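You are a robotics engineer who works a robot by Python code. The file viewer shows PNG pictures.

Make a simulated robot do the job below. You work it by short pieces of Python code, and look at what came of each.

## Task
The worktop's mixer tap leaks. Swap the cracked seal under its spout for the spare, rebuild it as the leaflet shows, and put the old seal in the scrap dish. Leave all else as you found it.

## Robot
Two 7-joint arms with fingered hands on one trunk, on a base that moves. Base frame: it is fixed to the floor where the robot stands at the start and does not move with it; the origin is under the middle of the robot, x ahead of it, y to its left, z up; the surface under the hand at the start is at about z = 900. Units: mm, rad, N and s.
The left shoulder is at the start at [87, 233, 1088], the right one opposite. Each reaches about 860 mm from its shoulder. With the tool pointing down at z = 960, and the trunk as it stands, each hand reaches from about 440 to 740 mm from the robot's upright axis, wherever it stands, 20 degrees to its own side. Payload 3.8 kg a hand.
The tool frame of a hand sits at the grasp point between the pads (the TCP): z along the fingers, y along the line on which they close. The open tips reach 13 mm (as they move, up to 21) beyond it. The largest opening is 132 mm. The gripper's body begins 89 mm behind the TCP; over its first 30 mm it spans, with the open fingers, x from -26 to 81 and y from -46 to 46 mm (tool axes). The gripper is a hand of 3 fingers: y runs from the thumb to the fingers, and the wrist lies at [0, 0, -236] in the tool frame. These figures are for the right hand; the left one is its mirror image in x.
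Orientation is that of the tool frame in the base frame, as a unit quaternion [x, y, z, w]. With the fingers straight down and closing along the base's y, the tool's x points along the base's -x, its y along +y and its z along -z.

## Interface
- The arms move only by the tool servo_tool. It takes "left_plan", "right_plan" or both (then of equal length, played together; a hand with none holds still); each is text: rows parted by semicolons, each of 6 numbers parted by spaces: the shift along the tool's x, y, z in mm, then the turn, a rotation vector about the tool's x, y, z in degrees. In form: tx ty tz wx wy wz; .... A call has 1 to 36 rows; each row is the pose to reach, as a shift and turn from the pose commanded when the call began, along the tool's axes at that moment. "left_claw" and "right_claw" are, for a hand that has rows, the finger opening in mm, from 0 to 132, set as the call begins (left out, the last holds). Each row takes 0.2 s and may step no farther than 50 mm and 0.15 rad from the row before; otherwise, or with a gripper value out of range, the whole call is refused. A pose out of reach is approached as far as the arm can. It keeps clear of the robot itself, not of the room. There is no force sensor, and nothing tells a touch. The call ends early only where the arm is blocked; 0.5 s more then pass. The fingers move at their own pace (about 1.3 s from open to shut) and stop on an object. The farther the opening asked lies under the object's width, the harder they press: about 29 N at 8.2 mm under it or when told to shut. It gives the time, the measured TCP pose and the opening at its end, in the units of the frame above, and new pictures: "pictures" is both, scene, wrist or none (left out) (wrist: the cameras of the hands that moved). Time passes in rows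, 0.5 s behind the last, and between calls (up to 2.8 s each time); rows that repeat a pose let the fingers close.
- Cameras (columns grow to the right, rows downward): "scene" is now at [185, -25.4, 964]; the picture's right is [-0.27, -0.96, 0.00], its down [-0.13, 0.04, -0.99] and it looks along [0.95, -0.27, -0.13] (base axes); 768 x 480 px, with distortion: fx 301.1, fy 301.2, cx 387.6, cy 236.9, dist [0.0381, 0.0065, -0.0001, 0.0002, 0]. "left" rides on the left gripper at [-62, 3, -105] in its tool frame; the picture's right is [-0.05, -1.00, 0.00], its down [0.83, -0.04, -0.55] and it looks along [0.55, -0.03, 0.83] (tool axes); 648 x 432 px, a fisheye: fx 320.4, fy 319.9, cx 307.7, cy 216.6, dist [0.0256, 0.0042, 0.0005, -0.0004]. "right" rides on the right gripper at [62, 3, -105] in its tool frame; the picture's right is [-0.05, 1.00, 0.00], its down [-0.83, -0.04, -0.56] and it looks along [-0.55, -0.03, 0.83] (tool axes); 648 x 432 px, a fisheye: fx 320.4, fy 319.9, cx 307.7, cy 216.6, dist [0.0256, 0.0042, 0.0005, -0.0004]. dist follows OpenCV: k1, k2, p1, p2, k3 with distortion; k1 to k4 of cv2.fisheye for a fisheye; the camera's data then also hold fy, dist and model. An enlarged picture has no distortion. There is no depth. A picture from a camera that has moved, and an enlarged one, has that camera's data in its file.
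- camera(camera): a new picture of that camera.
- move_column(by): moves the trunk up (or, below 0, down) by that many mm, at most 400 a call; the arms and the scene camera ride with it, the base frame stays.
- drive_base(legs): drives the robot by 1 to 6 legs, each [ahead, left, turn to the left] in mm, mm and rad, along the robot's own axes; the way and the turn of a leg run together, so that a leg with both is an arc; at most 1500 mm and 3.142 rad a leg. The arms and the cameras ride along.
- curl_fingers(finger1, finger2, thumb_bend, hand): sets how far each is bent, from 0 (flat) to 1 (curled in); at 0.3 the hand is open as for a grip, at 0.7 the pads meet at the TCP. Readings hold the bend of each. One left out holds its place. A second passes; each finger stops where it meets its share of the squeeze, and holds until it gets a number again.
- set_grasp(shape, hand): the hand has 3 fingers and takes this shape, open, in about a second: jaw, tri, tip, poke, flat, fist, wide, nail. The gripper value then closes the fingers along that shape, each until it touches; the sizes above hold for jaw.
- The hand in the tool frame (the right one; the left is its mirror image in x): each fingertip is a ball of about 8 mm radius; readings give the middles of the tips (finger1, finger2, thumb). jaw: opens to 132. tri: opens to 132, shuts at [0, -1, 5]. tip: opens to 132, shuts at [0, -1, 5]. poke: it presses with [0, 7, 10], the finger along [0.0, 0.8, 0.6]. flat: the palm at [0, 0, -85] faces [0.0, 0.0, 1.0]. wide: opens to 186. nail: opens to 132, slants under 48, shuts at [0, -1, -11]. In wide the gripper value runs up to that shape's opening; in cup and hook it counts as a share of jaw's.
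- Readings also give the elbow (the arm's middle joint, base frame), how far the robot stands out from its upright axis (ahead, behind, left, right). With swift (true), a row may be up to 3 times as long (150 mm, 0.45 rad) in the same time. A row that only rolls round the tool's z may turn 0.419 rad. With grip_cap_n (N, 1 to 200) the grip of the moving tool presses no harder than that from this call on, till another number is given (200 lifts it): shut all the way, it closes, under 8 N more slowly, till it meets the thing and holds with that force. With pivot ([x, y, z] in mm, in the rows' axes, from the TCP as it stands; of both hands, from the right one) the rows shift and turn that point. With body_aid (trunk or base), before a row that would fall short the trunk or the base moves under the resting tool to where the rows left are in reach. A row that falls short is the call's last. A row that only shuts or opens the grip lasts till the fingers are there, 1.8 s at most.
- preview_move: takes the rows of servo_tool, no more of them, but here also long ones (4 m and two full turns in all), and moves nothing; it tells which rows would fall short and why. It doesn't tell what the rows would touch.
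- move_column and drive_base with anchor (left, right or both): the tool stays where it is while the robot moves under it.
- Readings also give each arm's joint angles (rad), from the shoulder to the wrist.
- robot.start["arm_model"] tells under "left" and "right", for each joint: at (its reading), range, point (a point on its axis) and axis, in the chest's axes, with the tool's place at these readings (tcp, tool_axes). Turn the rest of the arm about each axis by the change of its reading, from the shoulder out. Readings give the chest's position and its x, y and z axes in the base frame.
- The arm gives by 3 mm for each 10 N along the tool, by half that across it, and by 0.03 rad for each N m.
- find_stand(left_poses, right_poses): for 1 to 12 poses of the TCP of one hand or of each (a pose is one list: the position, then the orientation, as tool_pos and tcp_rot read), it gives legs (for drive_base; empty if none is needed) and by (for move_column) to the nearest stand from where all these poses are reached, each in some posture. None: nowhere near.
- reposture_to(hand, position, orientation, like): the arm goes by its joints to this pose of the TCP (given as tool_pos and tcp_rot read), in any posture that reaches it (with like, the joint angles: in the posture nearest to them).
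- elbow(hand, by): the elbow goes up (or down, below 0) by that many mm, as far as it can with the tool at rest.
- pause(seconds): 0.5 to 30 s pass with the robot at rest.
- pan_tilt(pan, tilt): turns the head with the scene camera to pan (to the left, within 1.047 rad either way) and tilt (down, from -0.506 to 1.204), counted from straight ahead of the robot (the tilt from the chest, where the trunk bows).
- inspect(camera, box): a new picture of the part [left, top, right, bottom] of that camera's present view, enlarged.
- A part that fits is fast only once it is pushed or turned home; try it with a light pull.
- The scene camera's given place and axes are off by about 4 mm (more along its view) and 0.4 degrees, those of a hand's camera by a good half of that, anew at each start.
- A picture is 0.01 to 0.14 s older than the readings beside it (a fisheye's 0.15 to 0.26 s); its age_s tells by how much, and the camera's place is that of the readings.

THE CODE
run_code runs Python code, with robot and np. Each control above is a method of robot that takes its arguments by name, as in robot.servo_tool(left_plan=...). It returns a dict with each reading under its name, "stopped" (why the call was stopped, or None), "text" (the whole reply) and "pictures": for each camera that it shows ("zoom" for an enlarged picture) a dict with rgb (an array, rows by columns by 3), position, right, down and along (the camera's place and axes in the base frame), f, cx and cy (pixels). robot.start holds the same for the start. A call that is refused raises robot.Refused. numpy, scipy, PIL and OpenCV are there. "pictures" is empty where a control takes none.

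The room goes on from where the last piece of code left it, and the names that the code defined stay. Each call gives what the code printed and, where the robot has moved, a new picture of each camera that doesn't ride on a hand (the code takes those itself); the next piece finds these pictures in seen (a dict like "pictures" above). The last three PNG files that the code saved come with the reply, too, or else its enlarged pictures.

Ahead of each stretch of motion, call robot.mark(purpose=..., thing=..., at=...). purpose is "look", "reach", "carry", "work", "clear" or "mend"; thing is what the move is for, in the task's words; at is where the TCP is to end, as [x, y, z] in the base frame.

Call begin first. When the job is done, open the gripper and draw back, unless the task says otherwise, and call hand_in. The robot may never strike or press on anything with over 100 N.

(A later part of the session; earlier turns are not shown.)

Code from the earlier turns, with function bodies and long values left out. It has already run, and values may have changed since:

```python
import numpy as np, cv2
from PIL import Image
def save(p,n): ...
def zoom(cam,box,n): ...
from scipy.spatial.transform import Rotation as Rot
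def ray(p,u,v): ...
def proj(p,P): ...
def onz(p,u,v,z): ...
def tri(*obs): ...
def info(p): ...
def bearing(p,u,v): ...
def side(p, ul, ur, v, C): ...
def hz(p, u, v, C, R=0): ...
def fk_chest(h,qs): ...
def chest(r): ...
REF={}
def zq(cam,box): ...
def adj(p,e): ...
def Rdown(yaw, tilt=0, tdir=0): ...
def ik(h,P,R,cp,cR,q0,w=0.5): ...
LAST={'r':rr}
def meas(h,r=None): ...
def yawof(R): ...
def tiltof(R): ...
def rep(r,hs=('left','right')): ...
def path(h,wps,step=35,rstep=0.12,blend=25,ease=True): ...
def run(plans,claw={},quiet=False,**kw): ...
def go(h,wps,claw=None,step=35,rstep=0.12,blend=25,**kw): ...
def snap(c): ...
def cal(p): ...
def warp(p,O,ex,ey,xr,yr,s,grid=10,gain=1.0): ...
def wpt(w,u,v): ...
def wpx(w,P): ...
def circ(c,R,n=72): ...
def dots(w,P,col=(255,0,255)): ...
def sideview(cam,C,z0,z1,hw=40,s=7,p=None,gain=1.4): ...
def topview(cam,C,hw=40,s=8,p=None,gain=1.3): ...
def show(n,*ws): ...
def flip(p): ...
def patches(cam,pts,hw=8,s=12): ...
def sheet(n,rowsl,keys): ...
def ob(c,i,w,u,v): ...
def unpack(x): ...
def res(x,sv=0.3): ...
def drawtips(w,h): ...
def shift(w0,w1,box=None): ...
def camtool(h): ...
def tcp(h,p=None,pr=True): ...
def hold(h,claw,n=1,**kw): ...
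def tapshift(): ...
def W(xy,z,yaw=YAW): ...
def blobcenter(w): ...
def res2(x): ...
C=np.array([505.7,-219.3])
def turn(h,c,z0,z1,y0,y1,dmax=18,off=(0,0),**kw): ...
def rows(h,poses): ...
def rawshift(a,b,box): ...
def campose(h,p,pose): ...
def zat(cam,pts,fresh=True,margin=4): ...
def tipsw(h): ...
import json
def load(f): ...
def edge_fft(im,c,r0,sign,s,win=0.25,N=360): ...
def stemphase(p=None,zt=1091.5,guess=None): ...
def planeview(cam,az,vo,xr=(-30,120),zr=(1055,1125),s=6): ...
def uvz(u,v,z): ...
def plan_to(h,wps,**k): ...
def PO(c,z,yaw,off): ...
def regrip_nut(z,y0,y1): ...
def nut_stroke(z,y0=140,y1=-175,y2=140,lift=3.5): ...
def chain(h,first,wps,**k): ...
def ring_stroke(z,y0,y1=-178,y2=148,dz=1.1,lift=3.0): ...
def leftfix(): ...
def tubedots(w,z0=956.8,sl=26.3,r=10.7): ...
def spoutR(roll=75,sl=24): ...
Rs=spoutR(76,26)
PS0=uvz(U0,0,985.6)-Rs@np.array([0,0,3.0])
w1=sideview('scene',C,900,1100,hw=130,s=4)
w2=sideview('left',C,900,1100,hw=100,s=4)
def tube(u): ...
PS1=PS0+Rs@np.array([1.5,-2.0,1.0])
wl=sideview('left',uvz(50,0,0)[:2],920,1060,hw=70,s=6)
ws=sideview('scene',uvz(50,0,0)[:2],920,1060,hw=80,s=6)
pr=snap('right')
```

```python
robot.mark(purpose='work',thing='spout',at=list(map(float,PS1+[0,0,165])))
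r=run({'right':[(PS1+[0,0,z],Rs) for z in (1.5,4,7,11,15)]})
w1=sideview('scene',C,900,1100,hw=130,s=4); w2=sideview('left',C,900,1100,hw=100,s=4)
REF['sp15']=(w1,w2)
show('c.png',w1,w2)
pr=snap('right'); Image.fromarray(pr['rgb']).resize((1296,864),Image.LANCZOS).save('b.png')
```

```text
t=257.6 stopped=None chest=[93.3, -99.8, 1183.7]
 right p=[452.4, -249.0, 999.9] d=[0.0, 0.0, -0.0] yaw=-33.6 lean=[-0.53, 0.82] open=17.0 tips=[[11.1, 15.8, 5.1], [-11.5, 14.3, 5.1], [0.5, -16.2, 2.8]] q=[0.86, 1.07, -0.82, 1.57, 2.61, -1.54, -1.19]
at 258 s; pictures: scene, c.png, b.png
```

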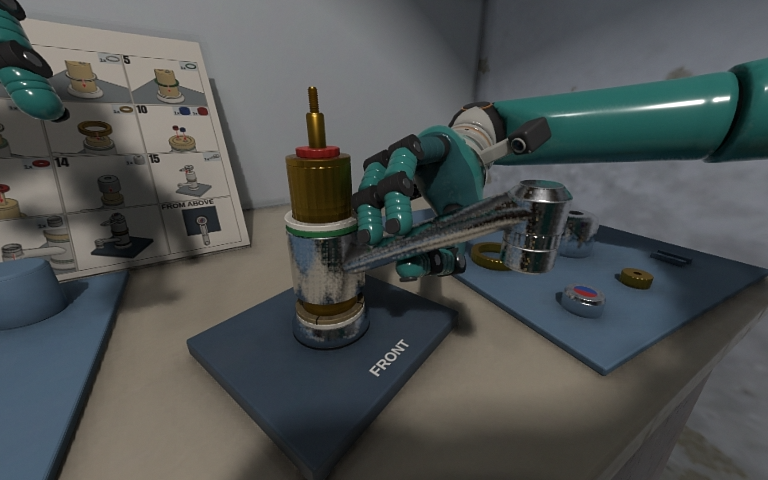

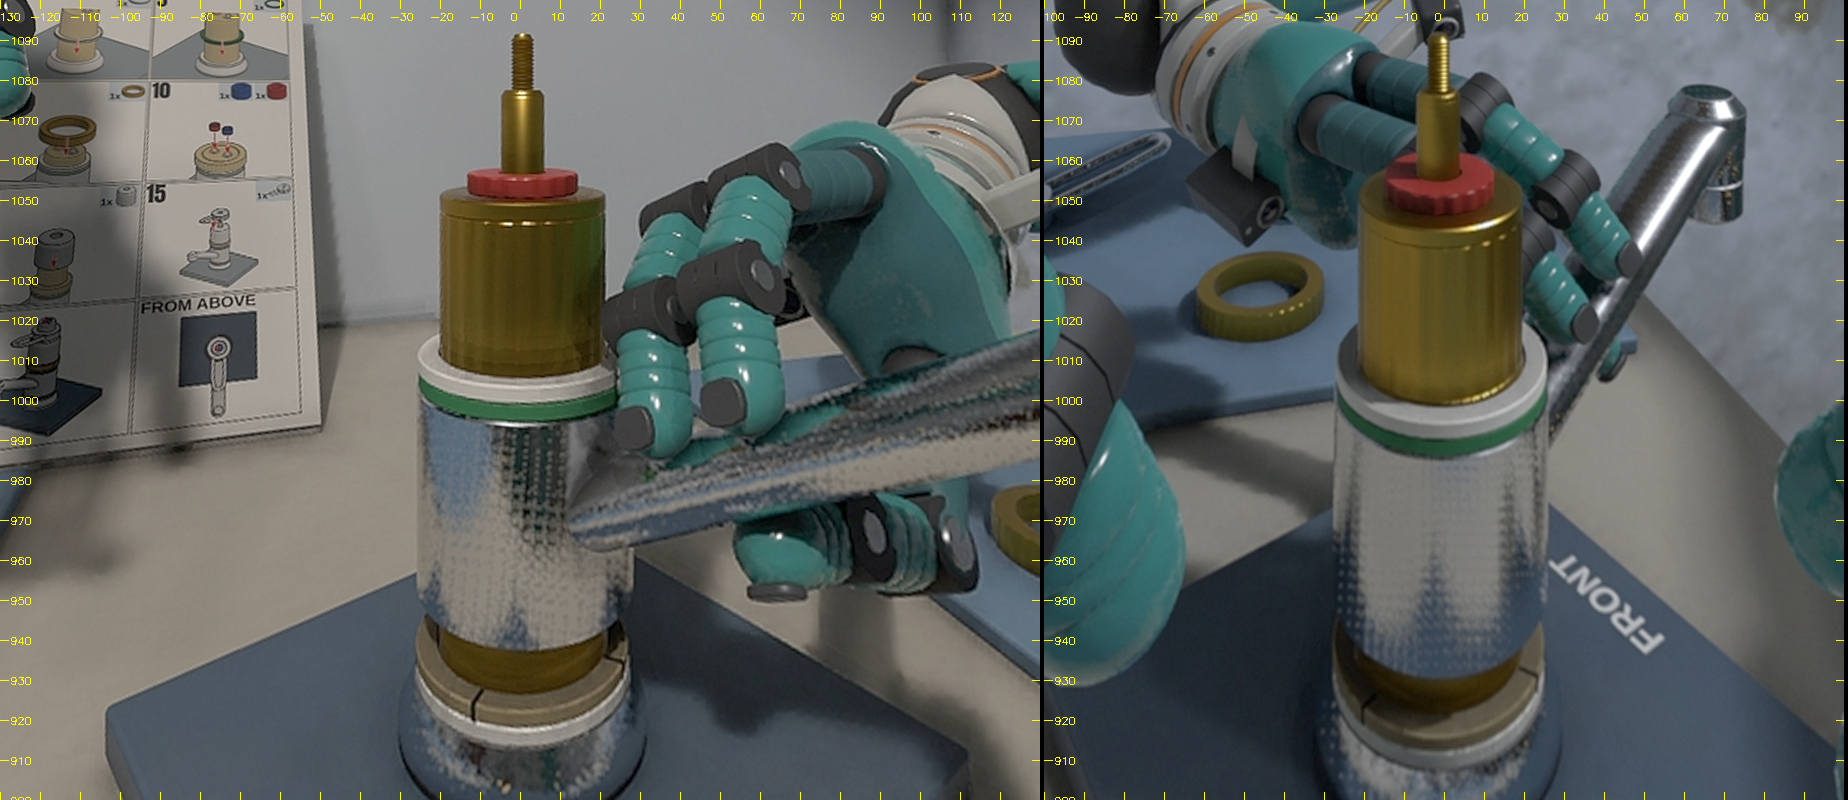

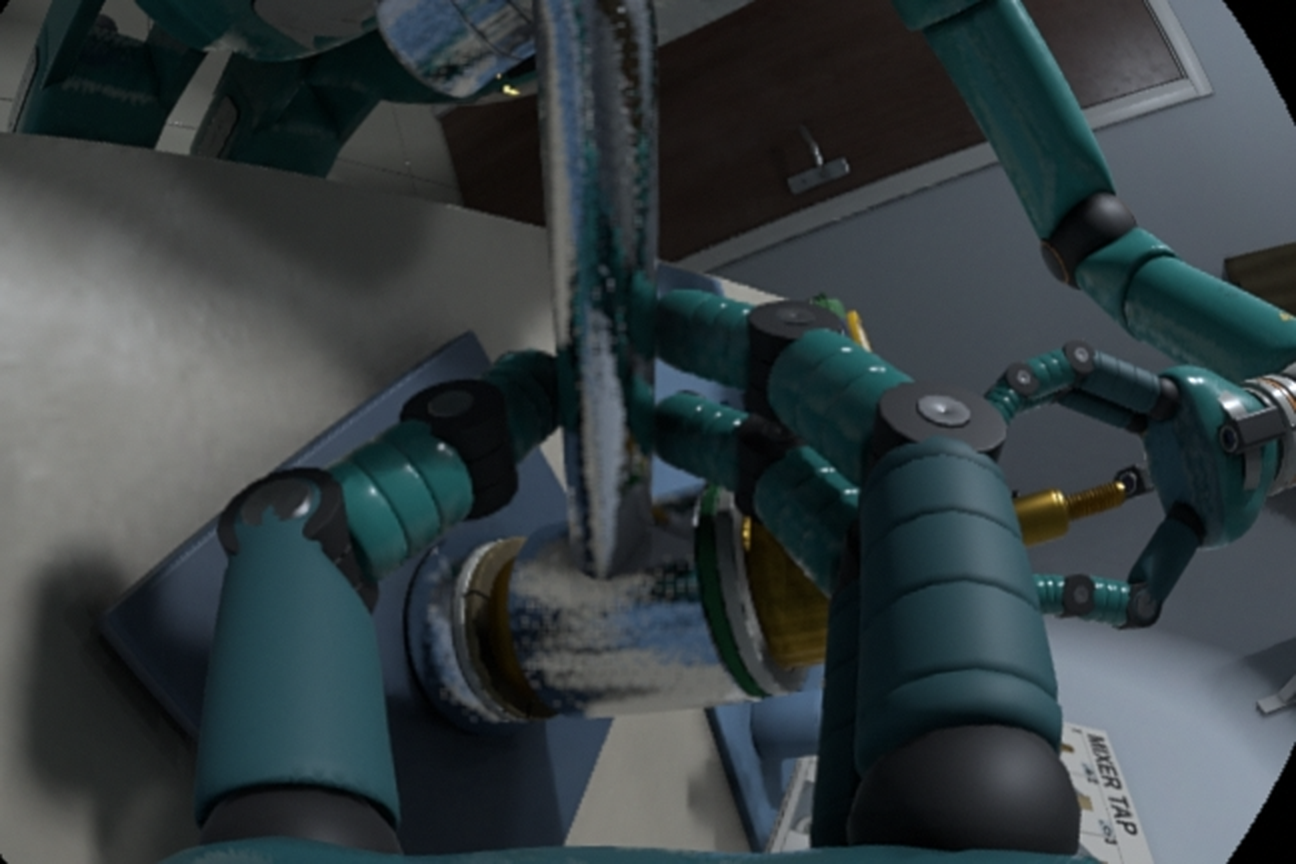

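```python
r=go('right',[(PS1+[0,0,72],Rs)],step=8)
w1=sideview('scene',C,920,1120,hw=130,s=4); w2=sideview('left',C,920,1120,hw=100,s=4)
REF['sp72']=(w1,w2)
show('c.png',w1,w2)
pr=snap('right'); REF['sp72_r']=pr; Image.fromarray(pr['rgb']).resize((1296,864),Image.LANCZOS).save('b.png')
```

```text
t=259.7 stopped=None chest=[93.2, -100.0, 1183.7]
 right p=[453.0, -250.0, 1057.5] d=[0.6, -1.0, 0.6] yaw=-33.6 lean=[-0.53, 0.82] open=16.9 tips=[[11.1, 15.8, 5.1], [-11.5, 14.3, 5.1], [0.5, -16.2, 2.8]] q=[0.88, 1.1, -0.7, 1.64, 2.64, -1.55, -1.04]
at 260 s; pictures: scene, c.png, b.png
```

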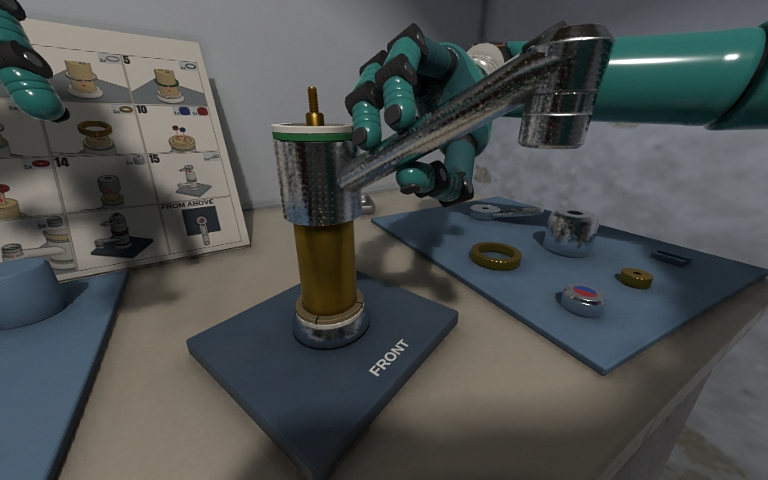

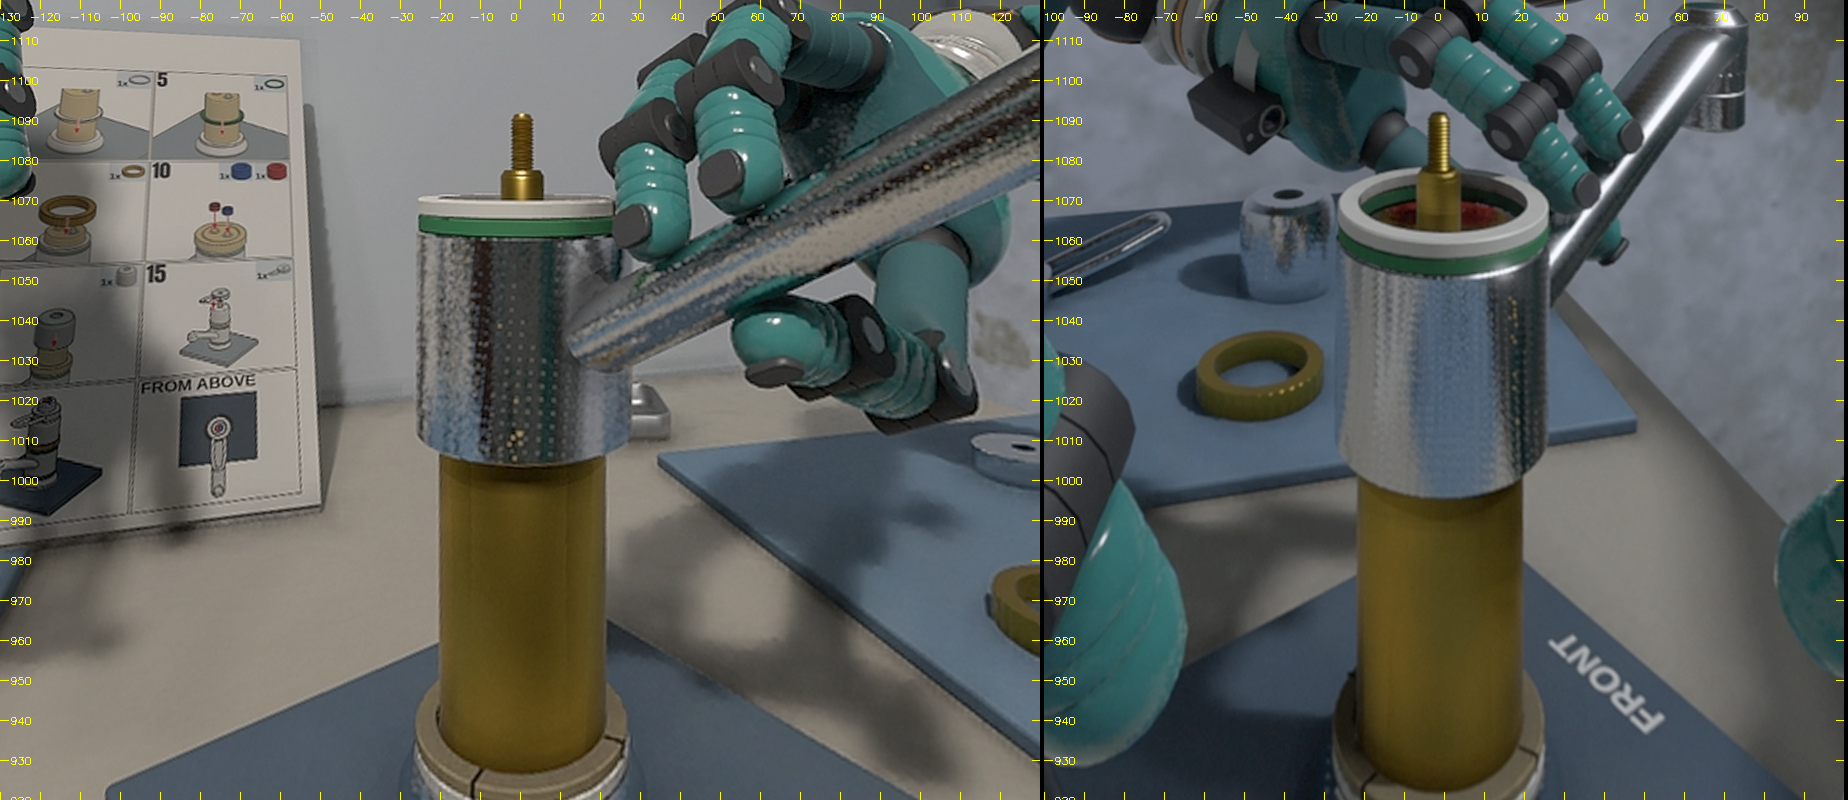

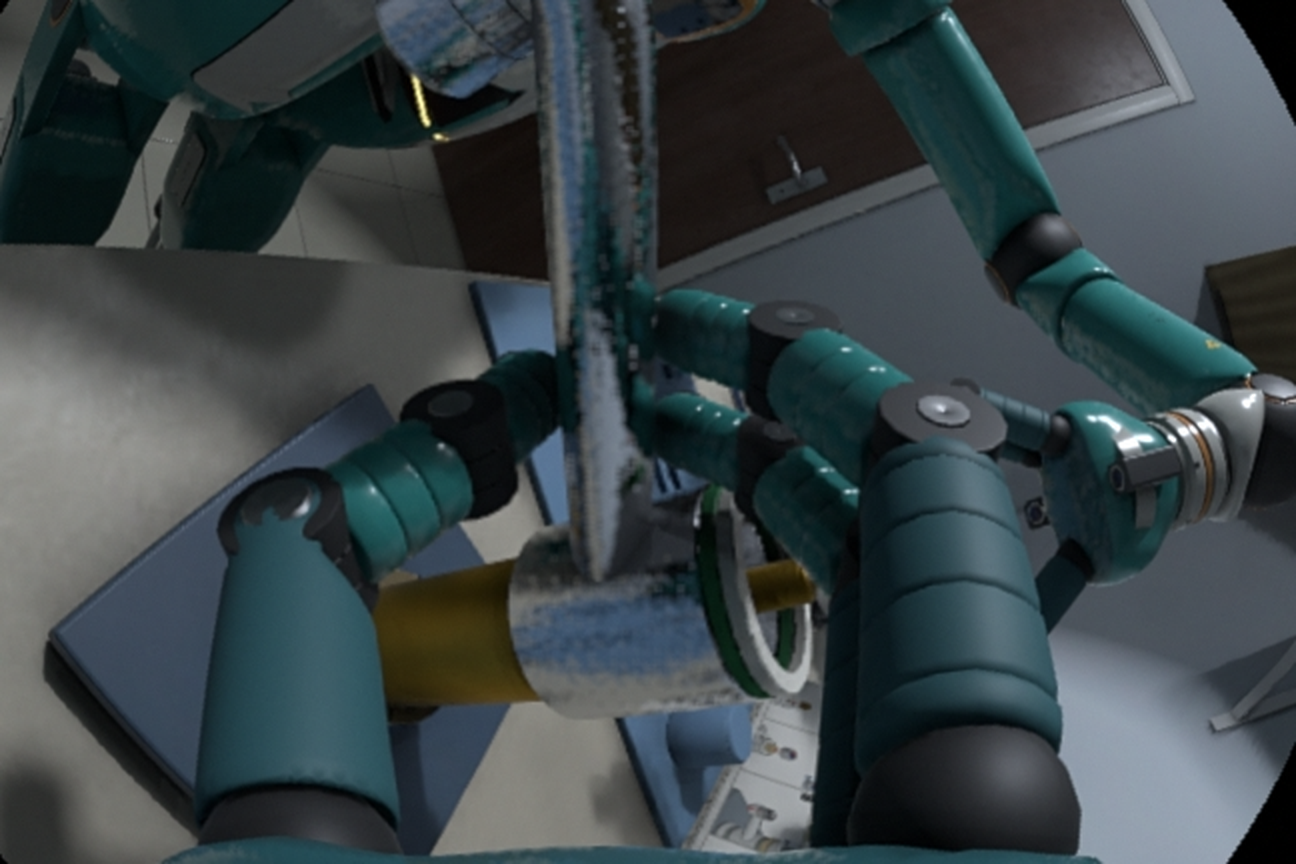

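```python
r=go('right',[(PS1+[0,0,116],Rs)],step=7)
w1=sideview('scene',C,1020,1130,hw=50,s=8); w2=sideview('left',C,1020,1130,hw=50,s=8)
REF['sp116']=(w1,w2); REF['sp116_pose']=(tcp('right'),LAST['r']['right_joint angles'])
show('c.png',w1,w2)
pr=snap('right'); REF['sp116_r']=pr; Image.fromarray(pr['rgb']).resize((1296,864),Image.LANCZOS).save('b.png')
```

```text
t=261.5 stopped=None chest=[92.4, -100.5, 1184.0]
 right p=[452.6, -250.6, 1101.0] d=[0.2, -1.6, 0.1] yaw=-33.9 lean=[-0.532, 0.819] open=16.9 tips=[[11.7, 14.8, 5.2], [-11.5, 14.3, 5.1], [0.5, -16.2, 2.8]] q=[0.89, 1.09, -0.59, 1.66, 2.66, -1.58, -0.92]
  true right [452.28, -249.86, 1099.6] d [-0.12, -0.84, -1.35] yaw -33.55 lean [-0.5331, 0.8182]
at 262 s; pictures: scene, c.png, b.png
```

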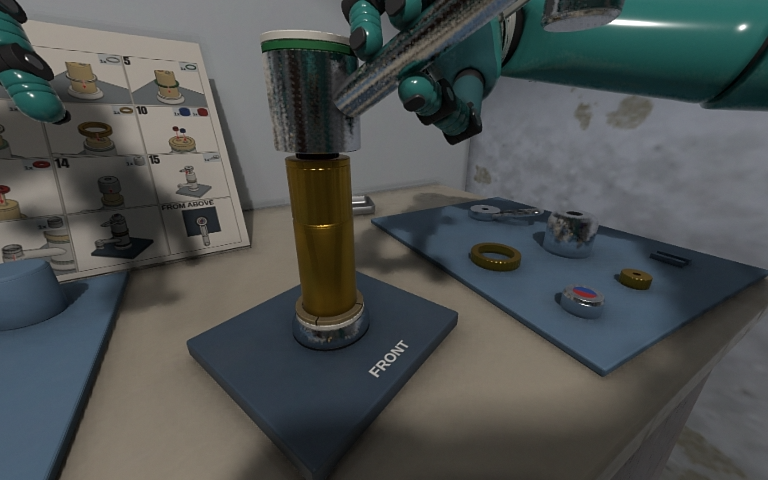

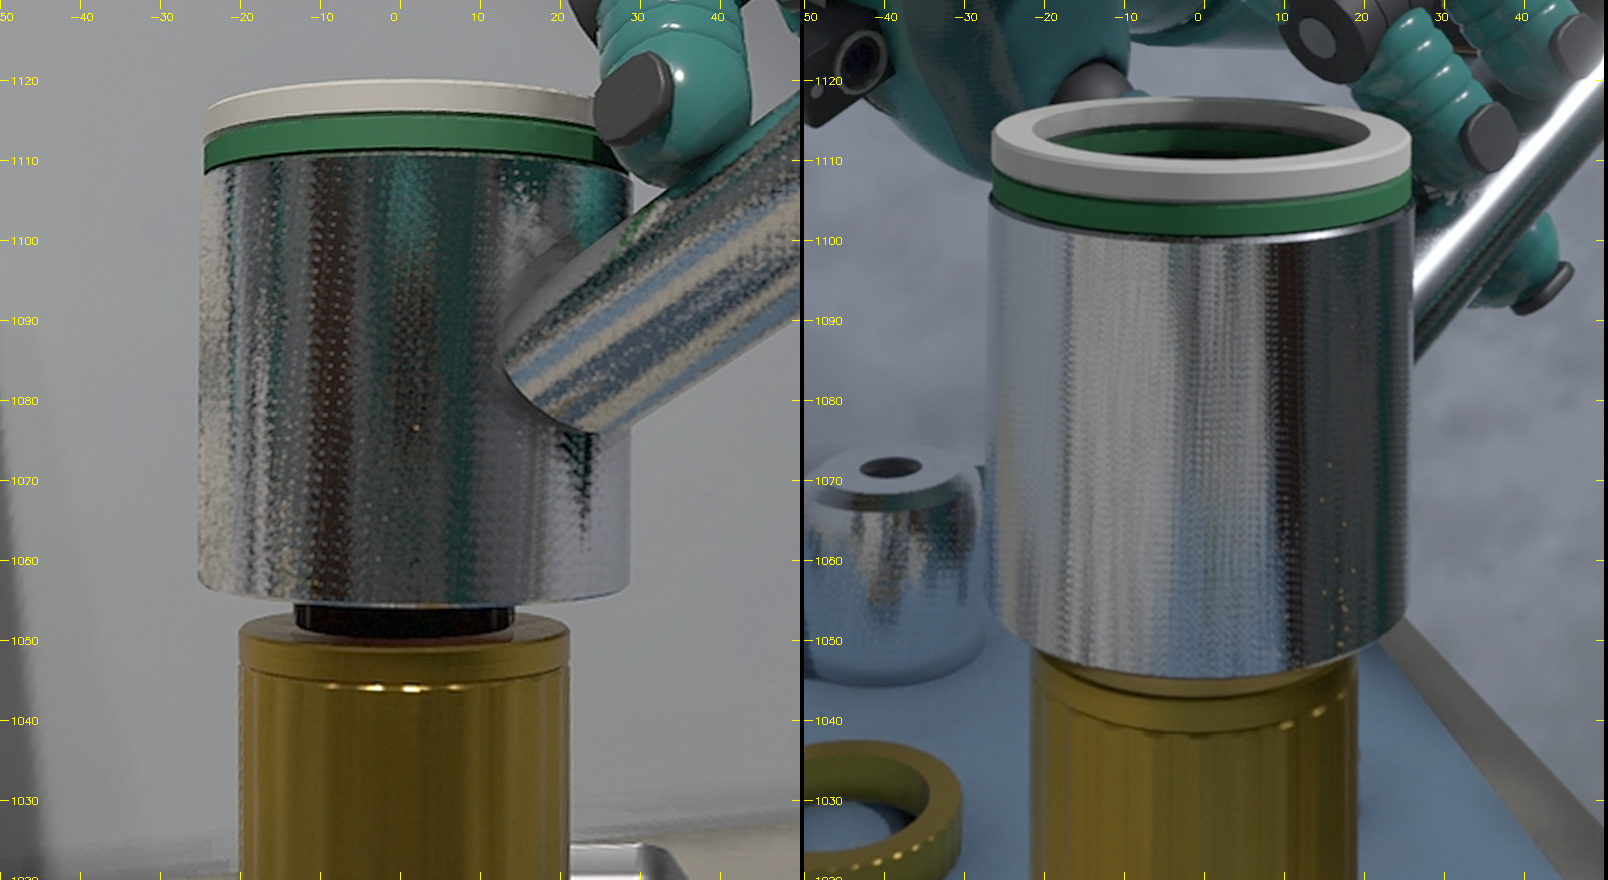

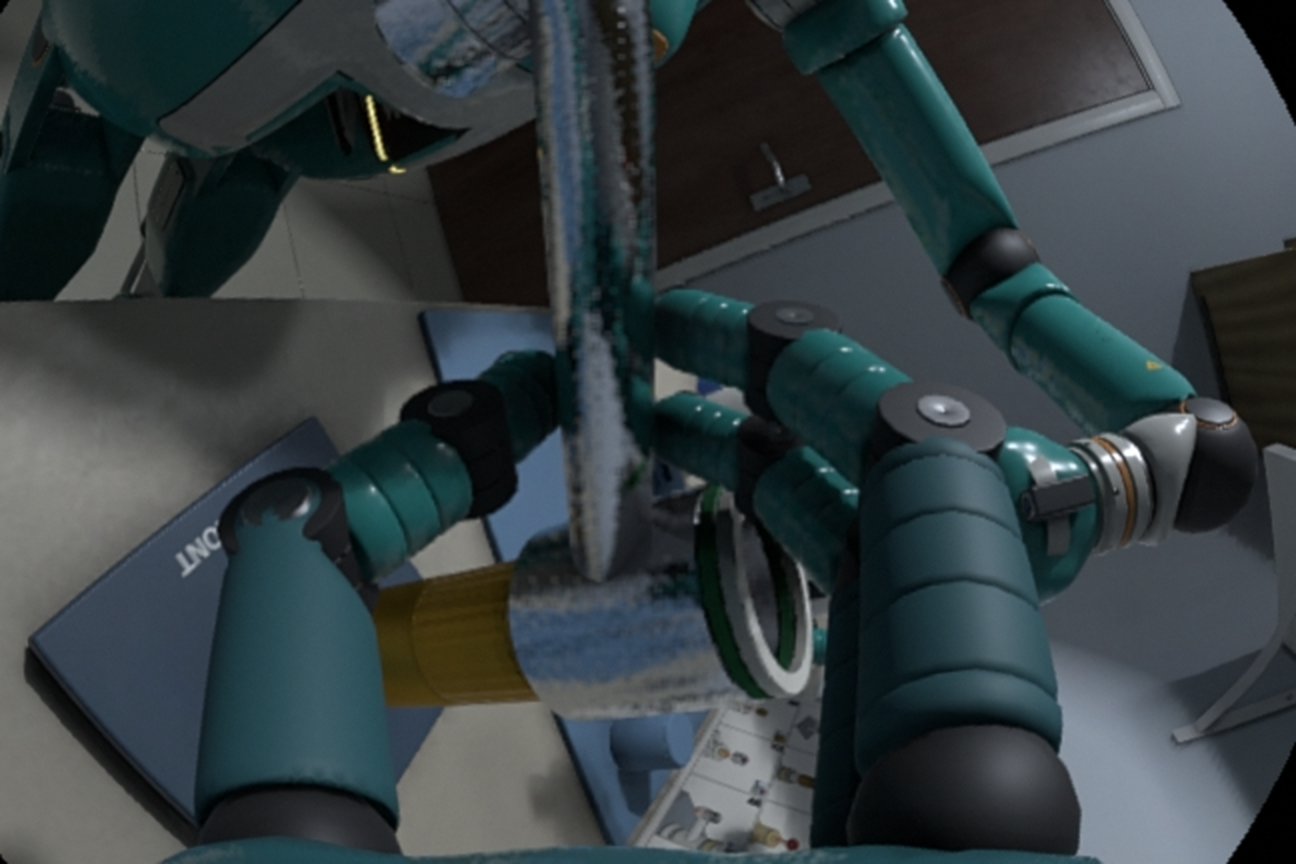

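```python
import os
def kind(v): return (type(v).__name__, (list(v.keys())[:8] if isinstance(v,dict) else None))
for k in ['spare','rails','peg','S0','L0','zS1','zS2','zL0','L3']:
    v=REF[k]; print(k,kind(v), v['position'].round(0) if isinstance(v,dict) and 'position' in v else '', v['rgb'].shape if isinstance(v,dict) and 'rgb' in v else '')
fs=sorted([f[:-5] for f in os.listdir('pics') if f.endswith('.json')],key=lambda s:int(s.split('_')[0]) if s.split('_')[0].isdigit() else 0)
cand=[]
for f in fs:
    d=json.load(open('pics/'+f+'.json'))
    d={k:(np.array(v) if isinstance(v,list) else v) for k,v in d.items()}
    v=np.array([579.6,191.2,920])-d['position']; a=np.degrees(np.arccos(v@d['along']/np.linalg.norm(v)))
    if (a<12 and 'zoom' in f) or (a<45 and 'zoom' not in f): cand.append((f,round(a),d['position'].round().tolist(),round(float(d['f']))))
print(cand[:40])
def im(v): return v['rgb'] if 'rgb' in v else v['im']
show('a.png',im(REF['spare']),im(REF['rails'])); show('b.png',im(REF['L0']),im(REF['S0']))
```

```text
spare ('dict', ['position', 'right', 'down', 'along', 'f', 'cx', 'cy', 'age_s']) [185. -25. 964.] (480, 768, 3)
rails ('dict', ['position', 'right', 'down', 'along', 'f', 'cx', 'cy', 'age_s']) [185. -25. 964.] (480, 768, 3)
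peg ('dict', ['position', 'right', 'down', 'along', 'f', 'cx', 'cy', 'age_s']) [185. -25. 964.] (480, 768, 3)
S0 ('dict', ['position', 'right', 'down', 'along', 'f', 'cx', 'cy', 'fy']) [185. -25. 964.] (480, 768, 3)
L0 ('dict', ['position', 'right', 'down', 'along', 'f', 'cx', 'cy', 'fy']) [ 434.   -8. 1140.] (432, 648, 3)
zS1 ('dict', ['position', 'right', 'down', 'along', 'f', 'cx', 'cy', 'age_s']) [185. -25. 964.] (480, 768, 3)
zS2 ('dict', ['position', 'right', 'down', 'along', 'f', 'cx', 'cy', 'age_s']) [185. -25. 964.] (480, 768, 3)
zL0 ('dict', ['position', 'right', 'down', 'along', 'f', 'cx', 'cy', 'age_s']) [ 434.   -8. 1140.] (648, 648, 3)
L3 ('dict', ['position', 'right', 'down', 'along', 'f', 'cx', 'cy', 'fy']) [ 576.   15. 1158.] (432, 648, 3)
[('000_scene', 44, [185.0, -25.0, 964.0], 301), ('001_scene', 44, [185.0, -25.0, 964.0], 301), ('014_scene', 44, [185.0, -25.0, 964.0], 301), ('024_scene', 44, [185.0, -25.0, 964.0], 301), ('045_scene', 44, [185.0, -25.0, 964.0], 301), ('097_right', 41, [445.0, -242.0, 1257.0], 320), ('098_right', 41, [445.0, -242.0, 1257.0], 320), ('137_right', 41, [445.0, -242.0, 1257.0], 320), ('138_right', 41, [445.0, -242.0, 1257.0], 320), ('140_right', 41, [445.0, -242.0, 1257.0], 320), ('141_right', 41, [445.0, -242.0, 1257.0], 320), ('143_right', 41, [445.0, -242.0, 1257.0], 320), ('144_right', 41, [445.0, -242.0, 1257.0], 320), ('146_right', 41, [445.0, -242.0, 1257.0], 320), ('147_right', 41, [445.0, -242.0, 1257.0], 320), ('149_right', 41, [445.0, -242.0, 1257.0], 320), ('150_right', 41, [445.0, -242.0, 1257.0], 320), ('152_right', 41, [445.0, -242.0, 1257.0], 320), ('153_right', 41, [445.0, -242.0, 1257.0], 320), ('160_right', 44, [444.0, -242.0, 1207.0], 320), ('163_right', 44, [444.0, -242.0, 1207.0], 320), ('166_right',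 44, [444.0, -242.0, 1207.0], 320), ('178_right', 44, [444.0, -242.0, 1207.0], 320), ('180_right', 45, [445.0, -242.0, 1200.0], 320), ('182_right', 45, [444.0, -242.0, 1200.0], 320), ('185_right', 45, [444.0, -242.0, 1200.0], 320), ('189_right', 44, [447.0, -241.0, 1209.0], 320), ('192_right', 44, [447.0, -241.0, 1209.0], 320), ('195_right', 44, [447.0, -241.0, 1209.0], 320), ('219_right', 45, [445.0, -241.0, 1200.0], 320), ('222_right', 45, [445.0, -241.0, 1200.0], 320), ('230_right', 45, [445.0, -241.0, 1200.0], 320), ('282_right', 42, [552.0, -260.0, 1202.0], 320), ('291_right', 42, [552.0, -260.0, 1202.0], 320), ('295_right', 26, [495.0, -281.0, 1207.0], 320), ('312_right', 27, [496.0, -280.0, 1196.0], 320), ('339_right', 42, [550.0, -263.0, 1196.0], 320), ('479_right', 26, [502.0, -282.0, 1203.0], 320), ('606_right', 42, [552.0, -262.0, 1197.0], 320), ('616_right', 41, [550.0, -262.0, 1203.0], 320)]
at 262 s; pictures: a.png, b.png
```

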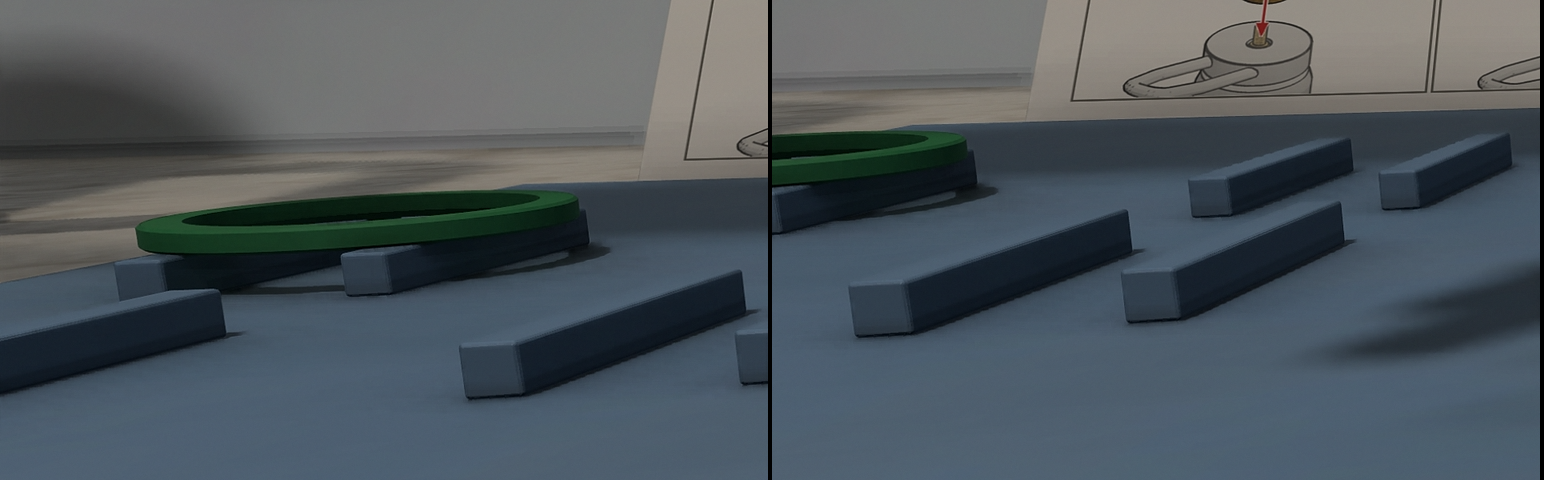

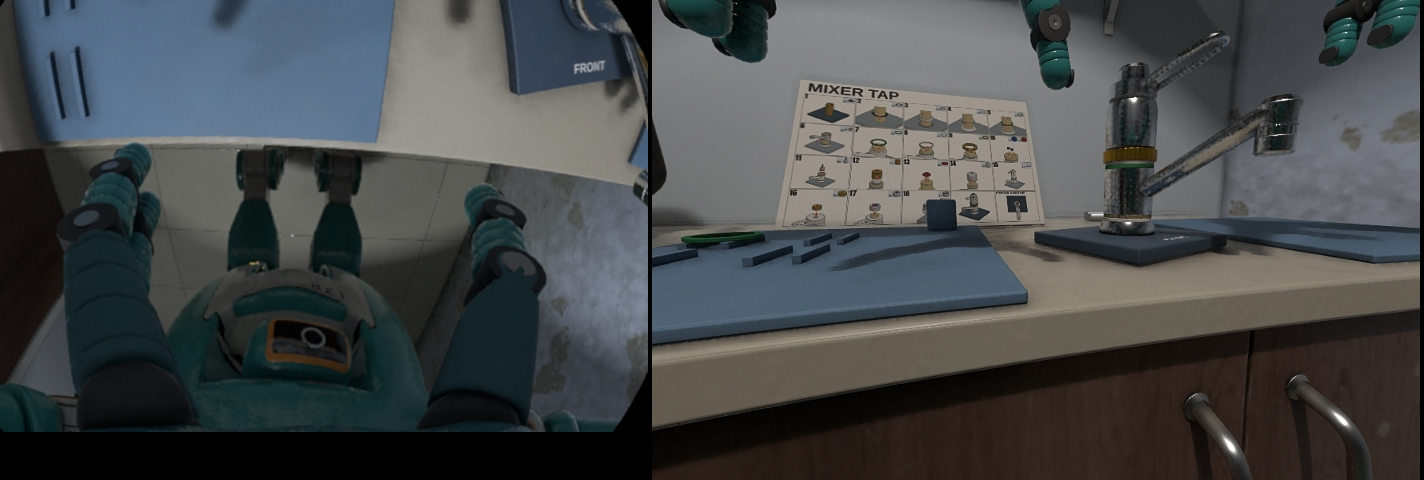

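```python
Rz=lambda a: Rot.from_euler('z',a,degrees=True).as_matrix()
pr=REF['sp116_r']; base=dict(pr,cam='right')
ims=[]
cp,cR=chest(LAST['r']); q0=np.array(LAST['r']['right_joint angles'])
for P,a in [((470,-400,1110),-35),((500,-400,1110),-25),((480,-390,1150),-30),((500,-390,1080),-30)]:
    R=Rz(a)@Rs; q=campose('right',base,(np.array(P,float),R))
    im_=pr['rgb'].copy()
    for z,Rr in [(918,31),(939,27),(1000,21),(1052,21),(1091,3)]:
        for u,v in proj(q,circ(np.r_[C,z],Rr,36)): cv2.circle(im_,(int(u),int(v)),1,(255,0,255),-1)
    ims.append(im_)
    s=ik('right',P,R,cp,cR,q0); print(P,a,s[0].round(2),round(s[1],2),s[2].round())
    print(plan_to('right',[(PS1+[0,0,165],Rs),(np.array(P,float),R)])[1][:80])
Image.fromarray(np.vstack([np.hstack(ims[:2]),np.hstack(ims[2:])])).save('a.png')
```

```text
(470, -400, 1110) -35 [ 0.29  1.04  0.31  1.72  2.39 -1.6  -0.6 ] 0.0 [ 193. -620. 1032.]
every row is in reach
right fingertips at the last pose, as now bent (base frame
(500, -400, 1110) -25 [ 0.54  1.09  0.04  1.47  2.47 -1.74 -0.75] 0.0 [ 250. -615. 1064.]
every row is in reach
right fingertips at the last pose, as now bent (base frame
(480, -390, 1150) -30 [ 0.46  1.07  0.24  1.65  2.44 -1.66 -0.54] 0.0 [ 232. -618. 1054.]
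every row is in reach
right fingertips at the last pose, as now bent (base frame
(500, -390, 1080) -30 [ 0.42  1.04  0.1   1.56  2.39 -1.64 -0.74] 0.0 [ 228. -612. 1038.]
every row is in reach
right fingertips at the last pose, as now bent (base frame
at 262 s; pictures: scene, a.png
```

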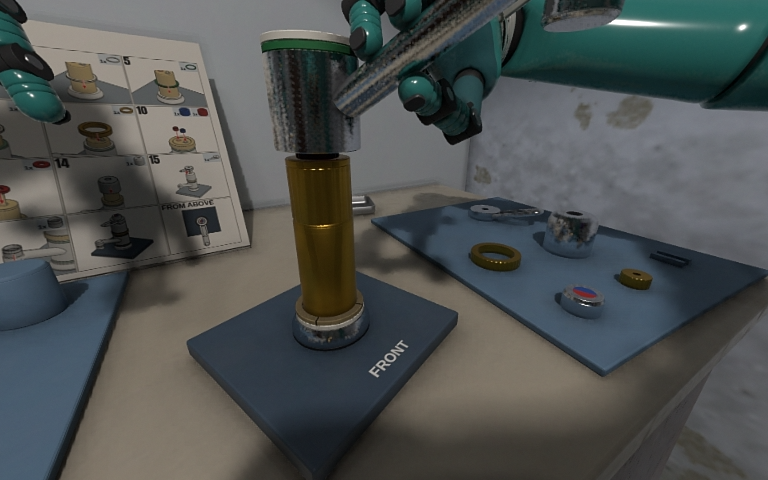

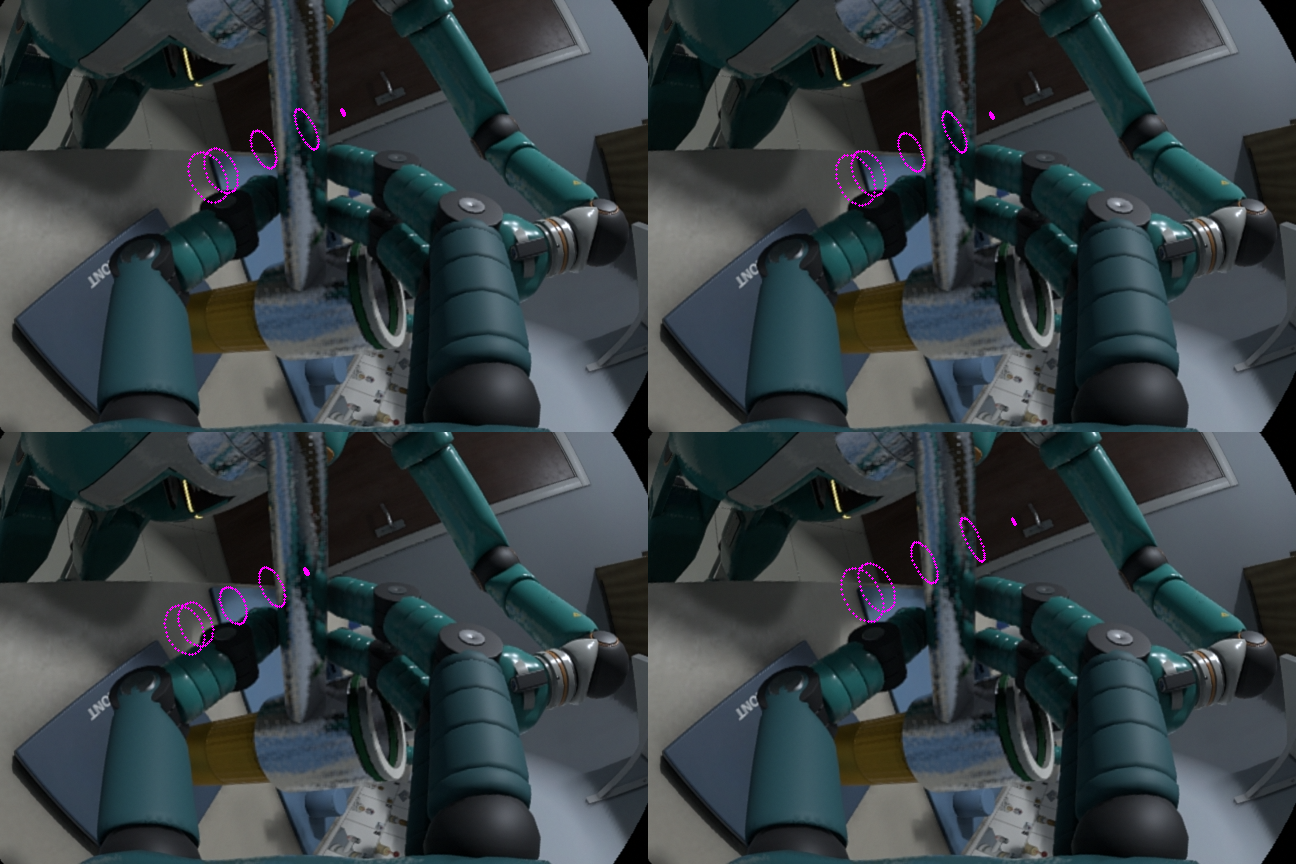

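```python
PARK=(np.array([500.,-378,1166]),Rz(-38)@Rs)
ps=path('right',[(PS1+[0,0,178],Rs),PARK],step=16,rstep=0.07,blend=14)
for p,R in ps:
    s=p+R@(Rs.T@(np.r_[C,941]-PS1)); print((s-np.r_[C,0]).round(1),end=' ')
print(robot.preview_move(right_plan=rows('right',ps))['text'][:60])
robot.mark(purpose='carry',thing='spout',at=list(map(float,PARK[0])))
r=run({'right':ps})
pr=snap('right'); REF['sp_park_r']=pr; Image.fromarray(pr['rgb']).resize((1296,864),Image.LANCZOS).save('b.png')
w1=sideview('scene',C,905,975,hw=45,s=10); w2=sideview('left',C,905,975,hw=45,s=10)
REF['old_seal']=(w1,w2); show('c.png',w1,w2)
```

```text
[   0.     0.  1065.6] [   0.     0.  1081.2] [   0.     0.  1096.8] [   0.4   -1.1 1111.1] [   4.2  -10.3 1118.5] [  10.6  -26.7 1119.5] [  17.   -43.9 1119.8] [  23.1  -61.1 1120.1] [  28.9  -78.5 1120.4] [  34.5  -95.8 1120.7] [  39.8 -113.2 1121.1] [  44.8 -130.7 1121.4] [  49.5 -148.1 1121.7] [  53.1 -162.  1121.9] [  54.6 -168.1 1122.1] every row is in reach
right fingertips at the last pose, as 
t=264.9 stopped=None chest=[92.6, -101.0, 1184.0]
 right p=[500.6, -380.3, 1166.6] d=[0.6, -2.3, 0.6] yaw=-71.4 lean=[0.083, 0.972] open=16.9 tips=[[11.7, 14.8, 5.2], [-11.5, 14.3, 5.1], [0.5, -16.2, 2.8]] q=[0.4, 1.23, 0.16, 1.72, 2.53, -1.4, -0.58]
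at 265 s; pictures: scene, b.png, c.png
```

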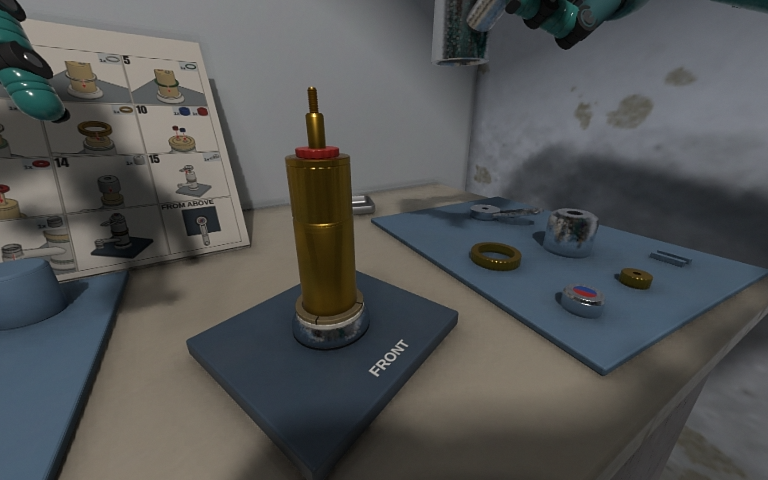

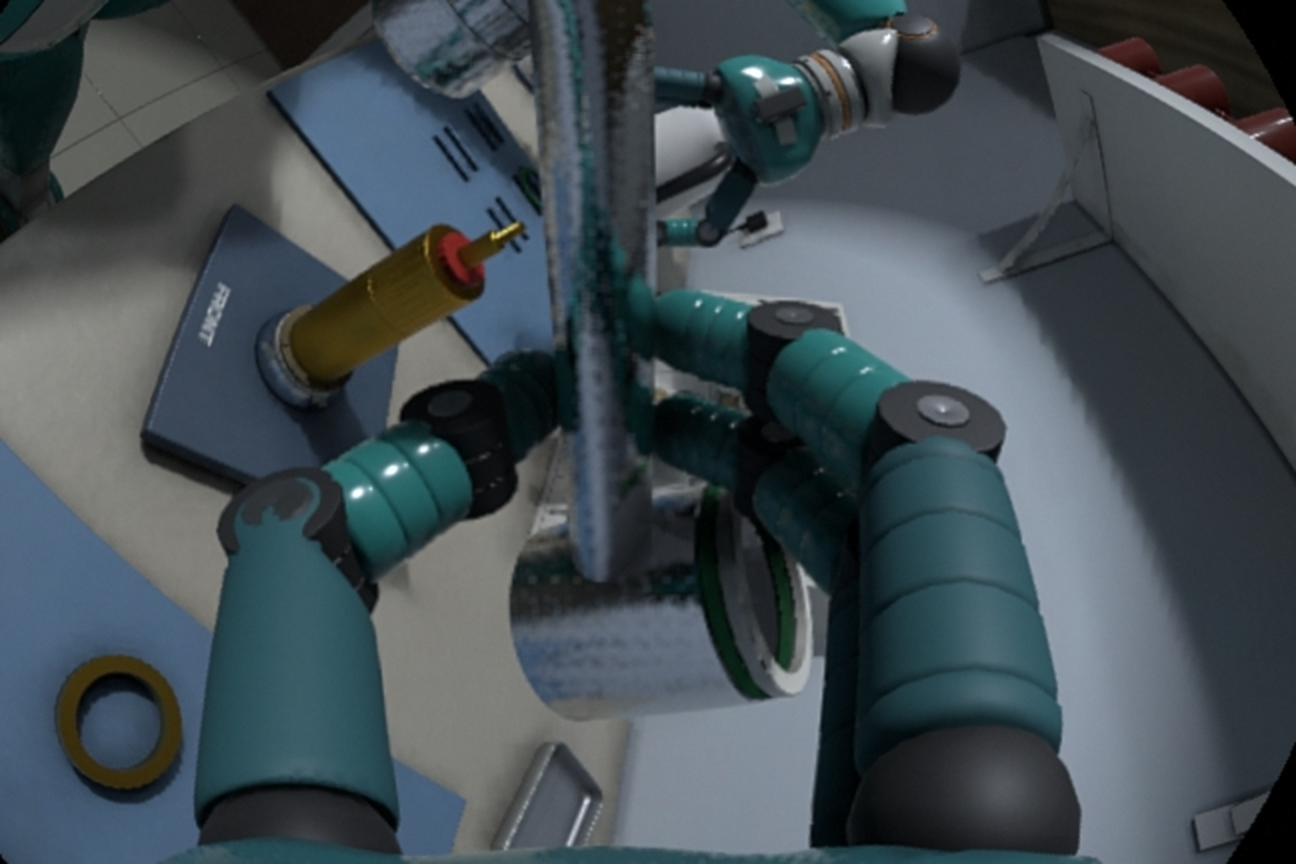

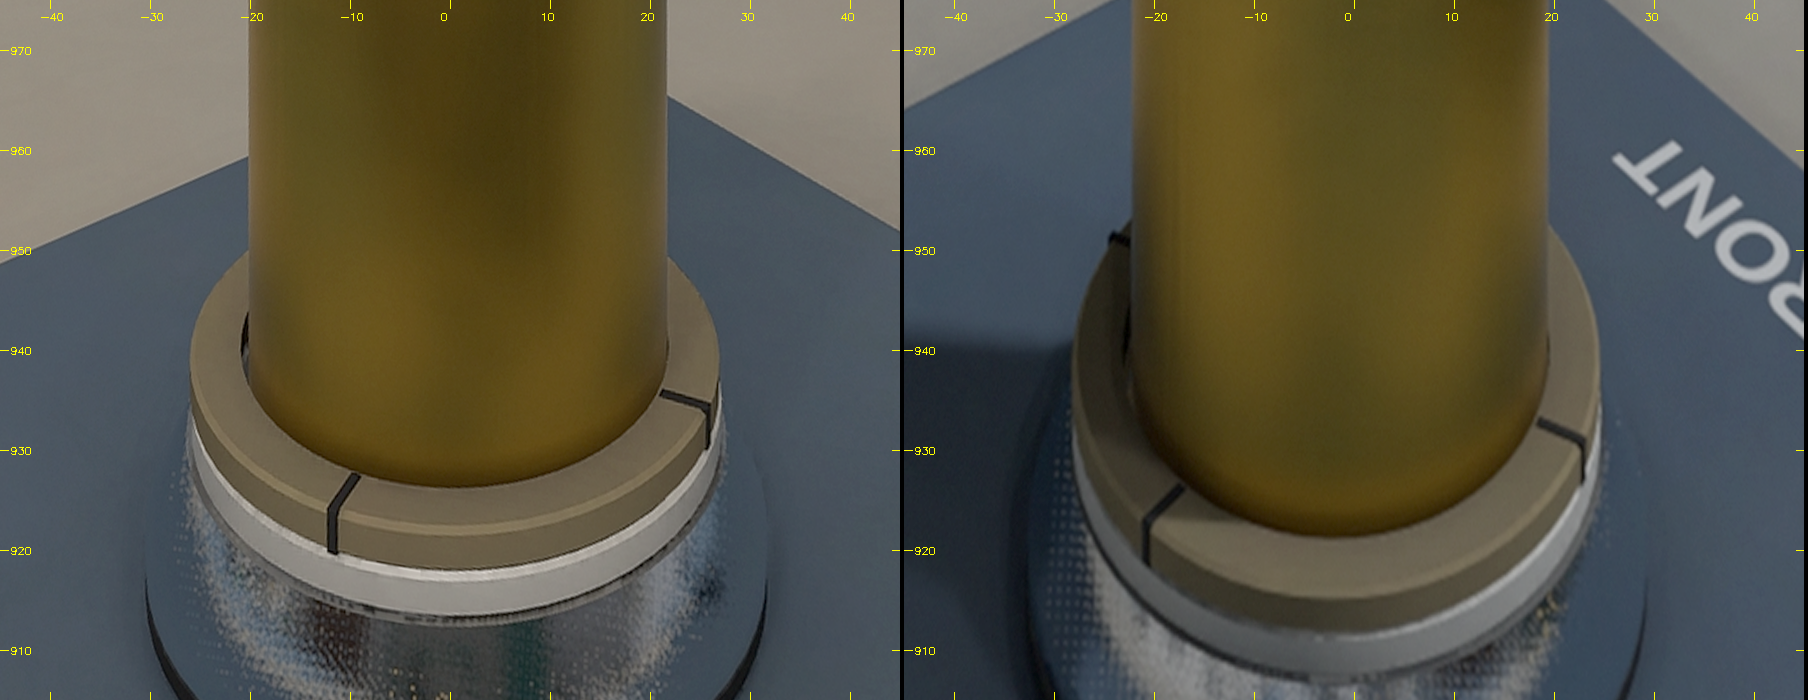

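```python
F1=np.array([-12.2,33.8,3.9]); TH=np.array([0.2,-34.5,2.3]); MP=(F1+TH)/2
e=(F1-TH)/np.linalg.norm(F1-TH); zp=np.array([0,0,1.])-e*e[2]; zp/=np.linalg.norm(zp); RP=np.stack([np.cross(e,zp),e,zp],1)
def pinch(c,z,tdir=270,tilt=45):
    R=Rdown(tdir-180,tilt,tdir)@RP.T
    return (np.r_[np.array(c,float)[:2],z]-R@MP,R)
P,R=pinch(C,942.3); print(P,R.round(3))
for n,t in [('f1',F1),('th',TH),('f2',[12.2,33.8,4.5]),('cam',[-62,3,-105]),('wrist',[0,0,-236]),('palm',[28,0,-87])]: print(n,(P+R@np.array(t)-np.r_[C,0]).round(1))
cp,cR=chest(LAST['r']); q0=np.array(LAST['r']['left_joint angles'])
for c,z,td in [(C,942,270),(C,1105,270),((490,99.7),922,320),((579.6,191.2),922,320),((579.6,191.2),922,335),((490,99.7),922,300)]:
    s=ik('left',*pinch(c,z,td),cp,cR,q0); print(c,z,td,s[0].round(2),round(s[1],2),s[2].round())
A=pinch(C+np.array([0,55]),985); B=pinch(C,954)
ps,t=plan_to('left',[A,B],step=25,rstep=0.1); print(len(ps),t)
```

```text
[ 506.4987 -221.339   948.6982] [[ 0.179 -0.984 -0.023]
 [-0.699 -0.11  -0.707]
 [ 0.693  0.142 -0.707]]
f1 [-34.7   0.  942.3]
th [ 34.7   0.  942.3]
f2 [-30.4 -17.5 958.8]
cam [-10.8 115.2 980.4]
wrist [   6.2  164.8 1115.5]
palm [   7.8   39.9 1029.6]
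[ 505.7 -219.3] 942 270 [ 1.4   0.67 -1.29  1.81 -1.56  0.73  1.5 ] 0.0 [ 439.  234. 1141.]
[ 505.7 -219.3] 1105 270 [ 1.73  0.78 -1.22  1.82 -1.22  0.86  1.53] 0.0 [ 438.  235. 1257.]
(490, 99.7) 922 320 [ 0.16  1.01 -0.15  2.42 -2.14  1.14  1.92] 0.0 [ 164.  411. 1008.]
(579.6, 191.2) 922 320 [ 0.59  1.54 -0.73  2.02 -1.59  0.53  1.62] 0.0 [ 211.  453. 1174.]
(579.6, 191.2) 922 335 [ 0.25  1.1  -0.14  2.14 -2.13  1.03  1.99] 0.0 [ 185.  424. 1037.]
(490, 99.7) 922 300 [ 0.35  1.37 -0.43  2.24 -1.61  0.77  1.44] 0.0 [ 195.  449. 1116.]
11 every row is in reach
left fingertips at the last pose, as now bent (base frame): [[468.0, -219.0, 954.0], [472.0, -236.0, 971.0], [546.0, -218.0, 952.0]]
at 265 s; pictures: scene
```

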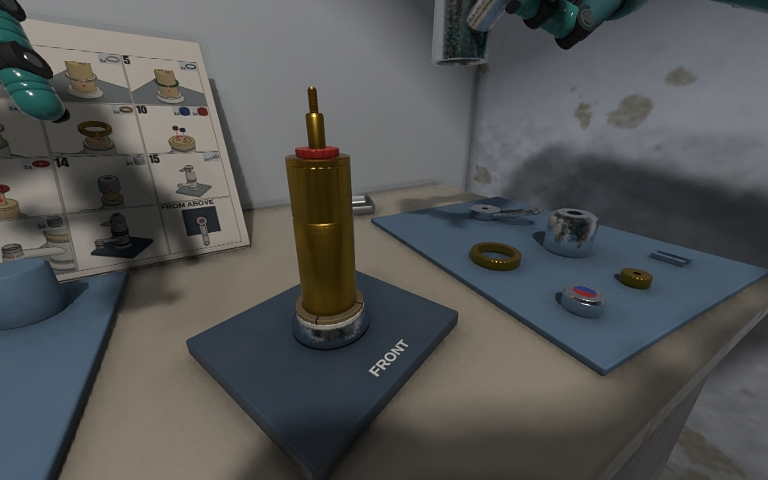

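```python
A=pinch(C+np.array([0,60]),982); B=pinch(C,944)
robot.mark(purpose='reach',thing='cracked seal',at=list(map(float,B[0])))
r=go('left',[A,B],claw=64,step=22,rstep=0.1)
w1=sideview('scene',C,905,1005,hw=60,s=7); w3=sideview('right',C,905,1005,hw=60,s=7)
w2=sideview('left',C,905,1005,hw=60,s=7)
for w in (w1,w3): drawtips(w,'left')
show('c.png',w1,w3)
pl=snap('left'); show('b.png',w2,pl['rgb'])
```

```text
t=267.8 stopped=None chest=[93.0, -101.0, 1183.7]
 left p=[508.2, -220.1, 949.9] d=[1.7, 1.2, -0.5] yaw=96.5 lean=[-0.022, -0.706] open=63.8 tips=[[-11.6, 40.3, 4.3], [11.1, 40.2, 4.5], [-0.1, -41.1, 3.5]] q=[1.43, 0.67, -1.32, 1.81, -1.54, 0.71, 1.5]
at 268 s; pictures: scene, c.png, b.png
```

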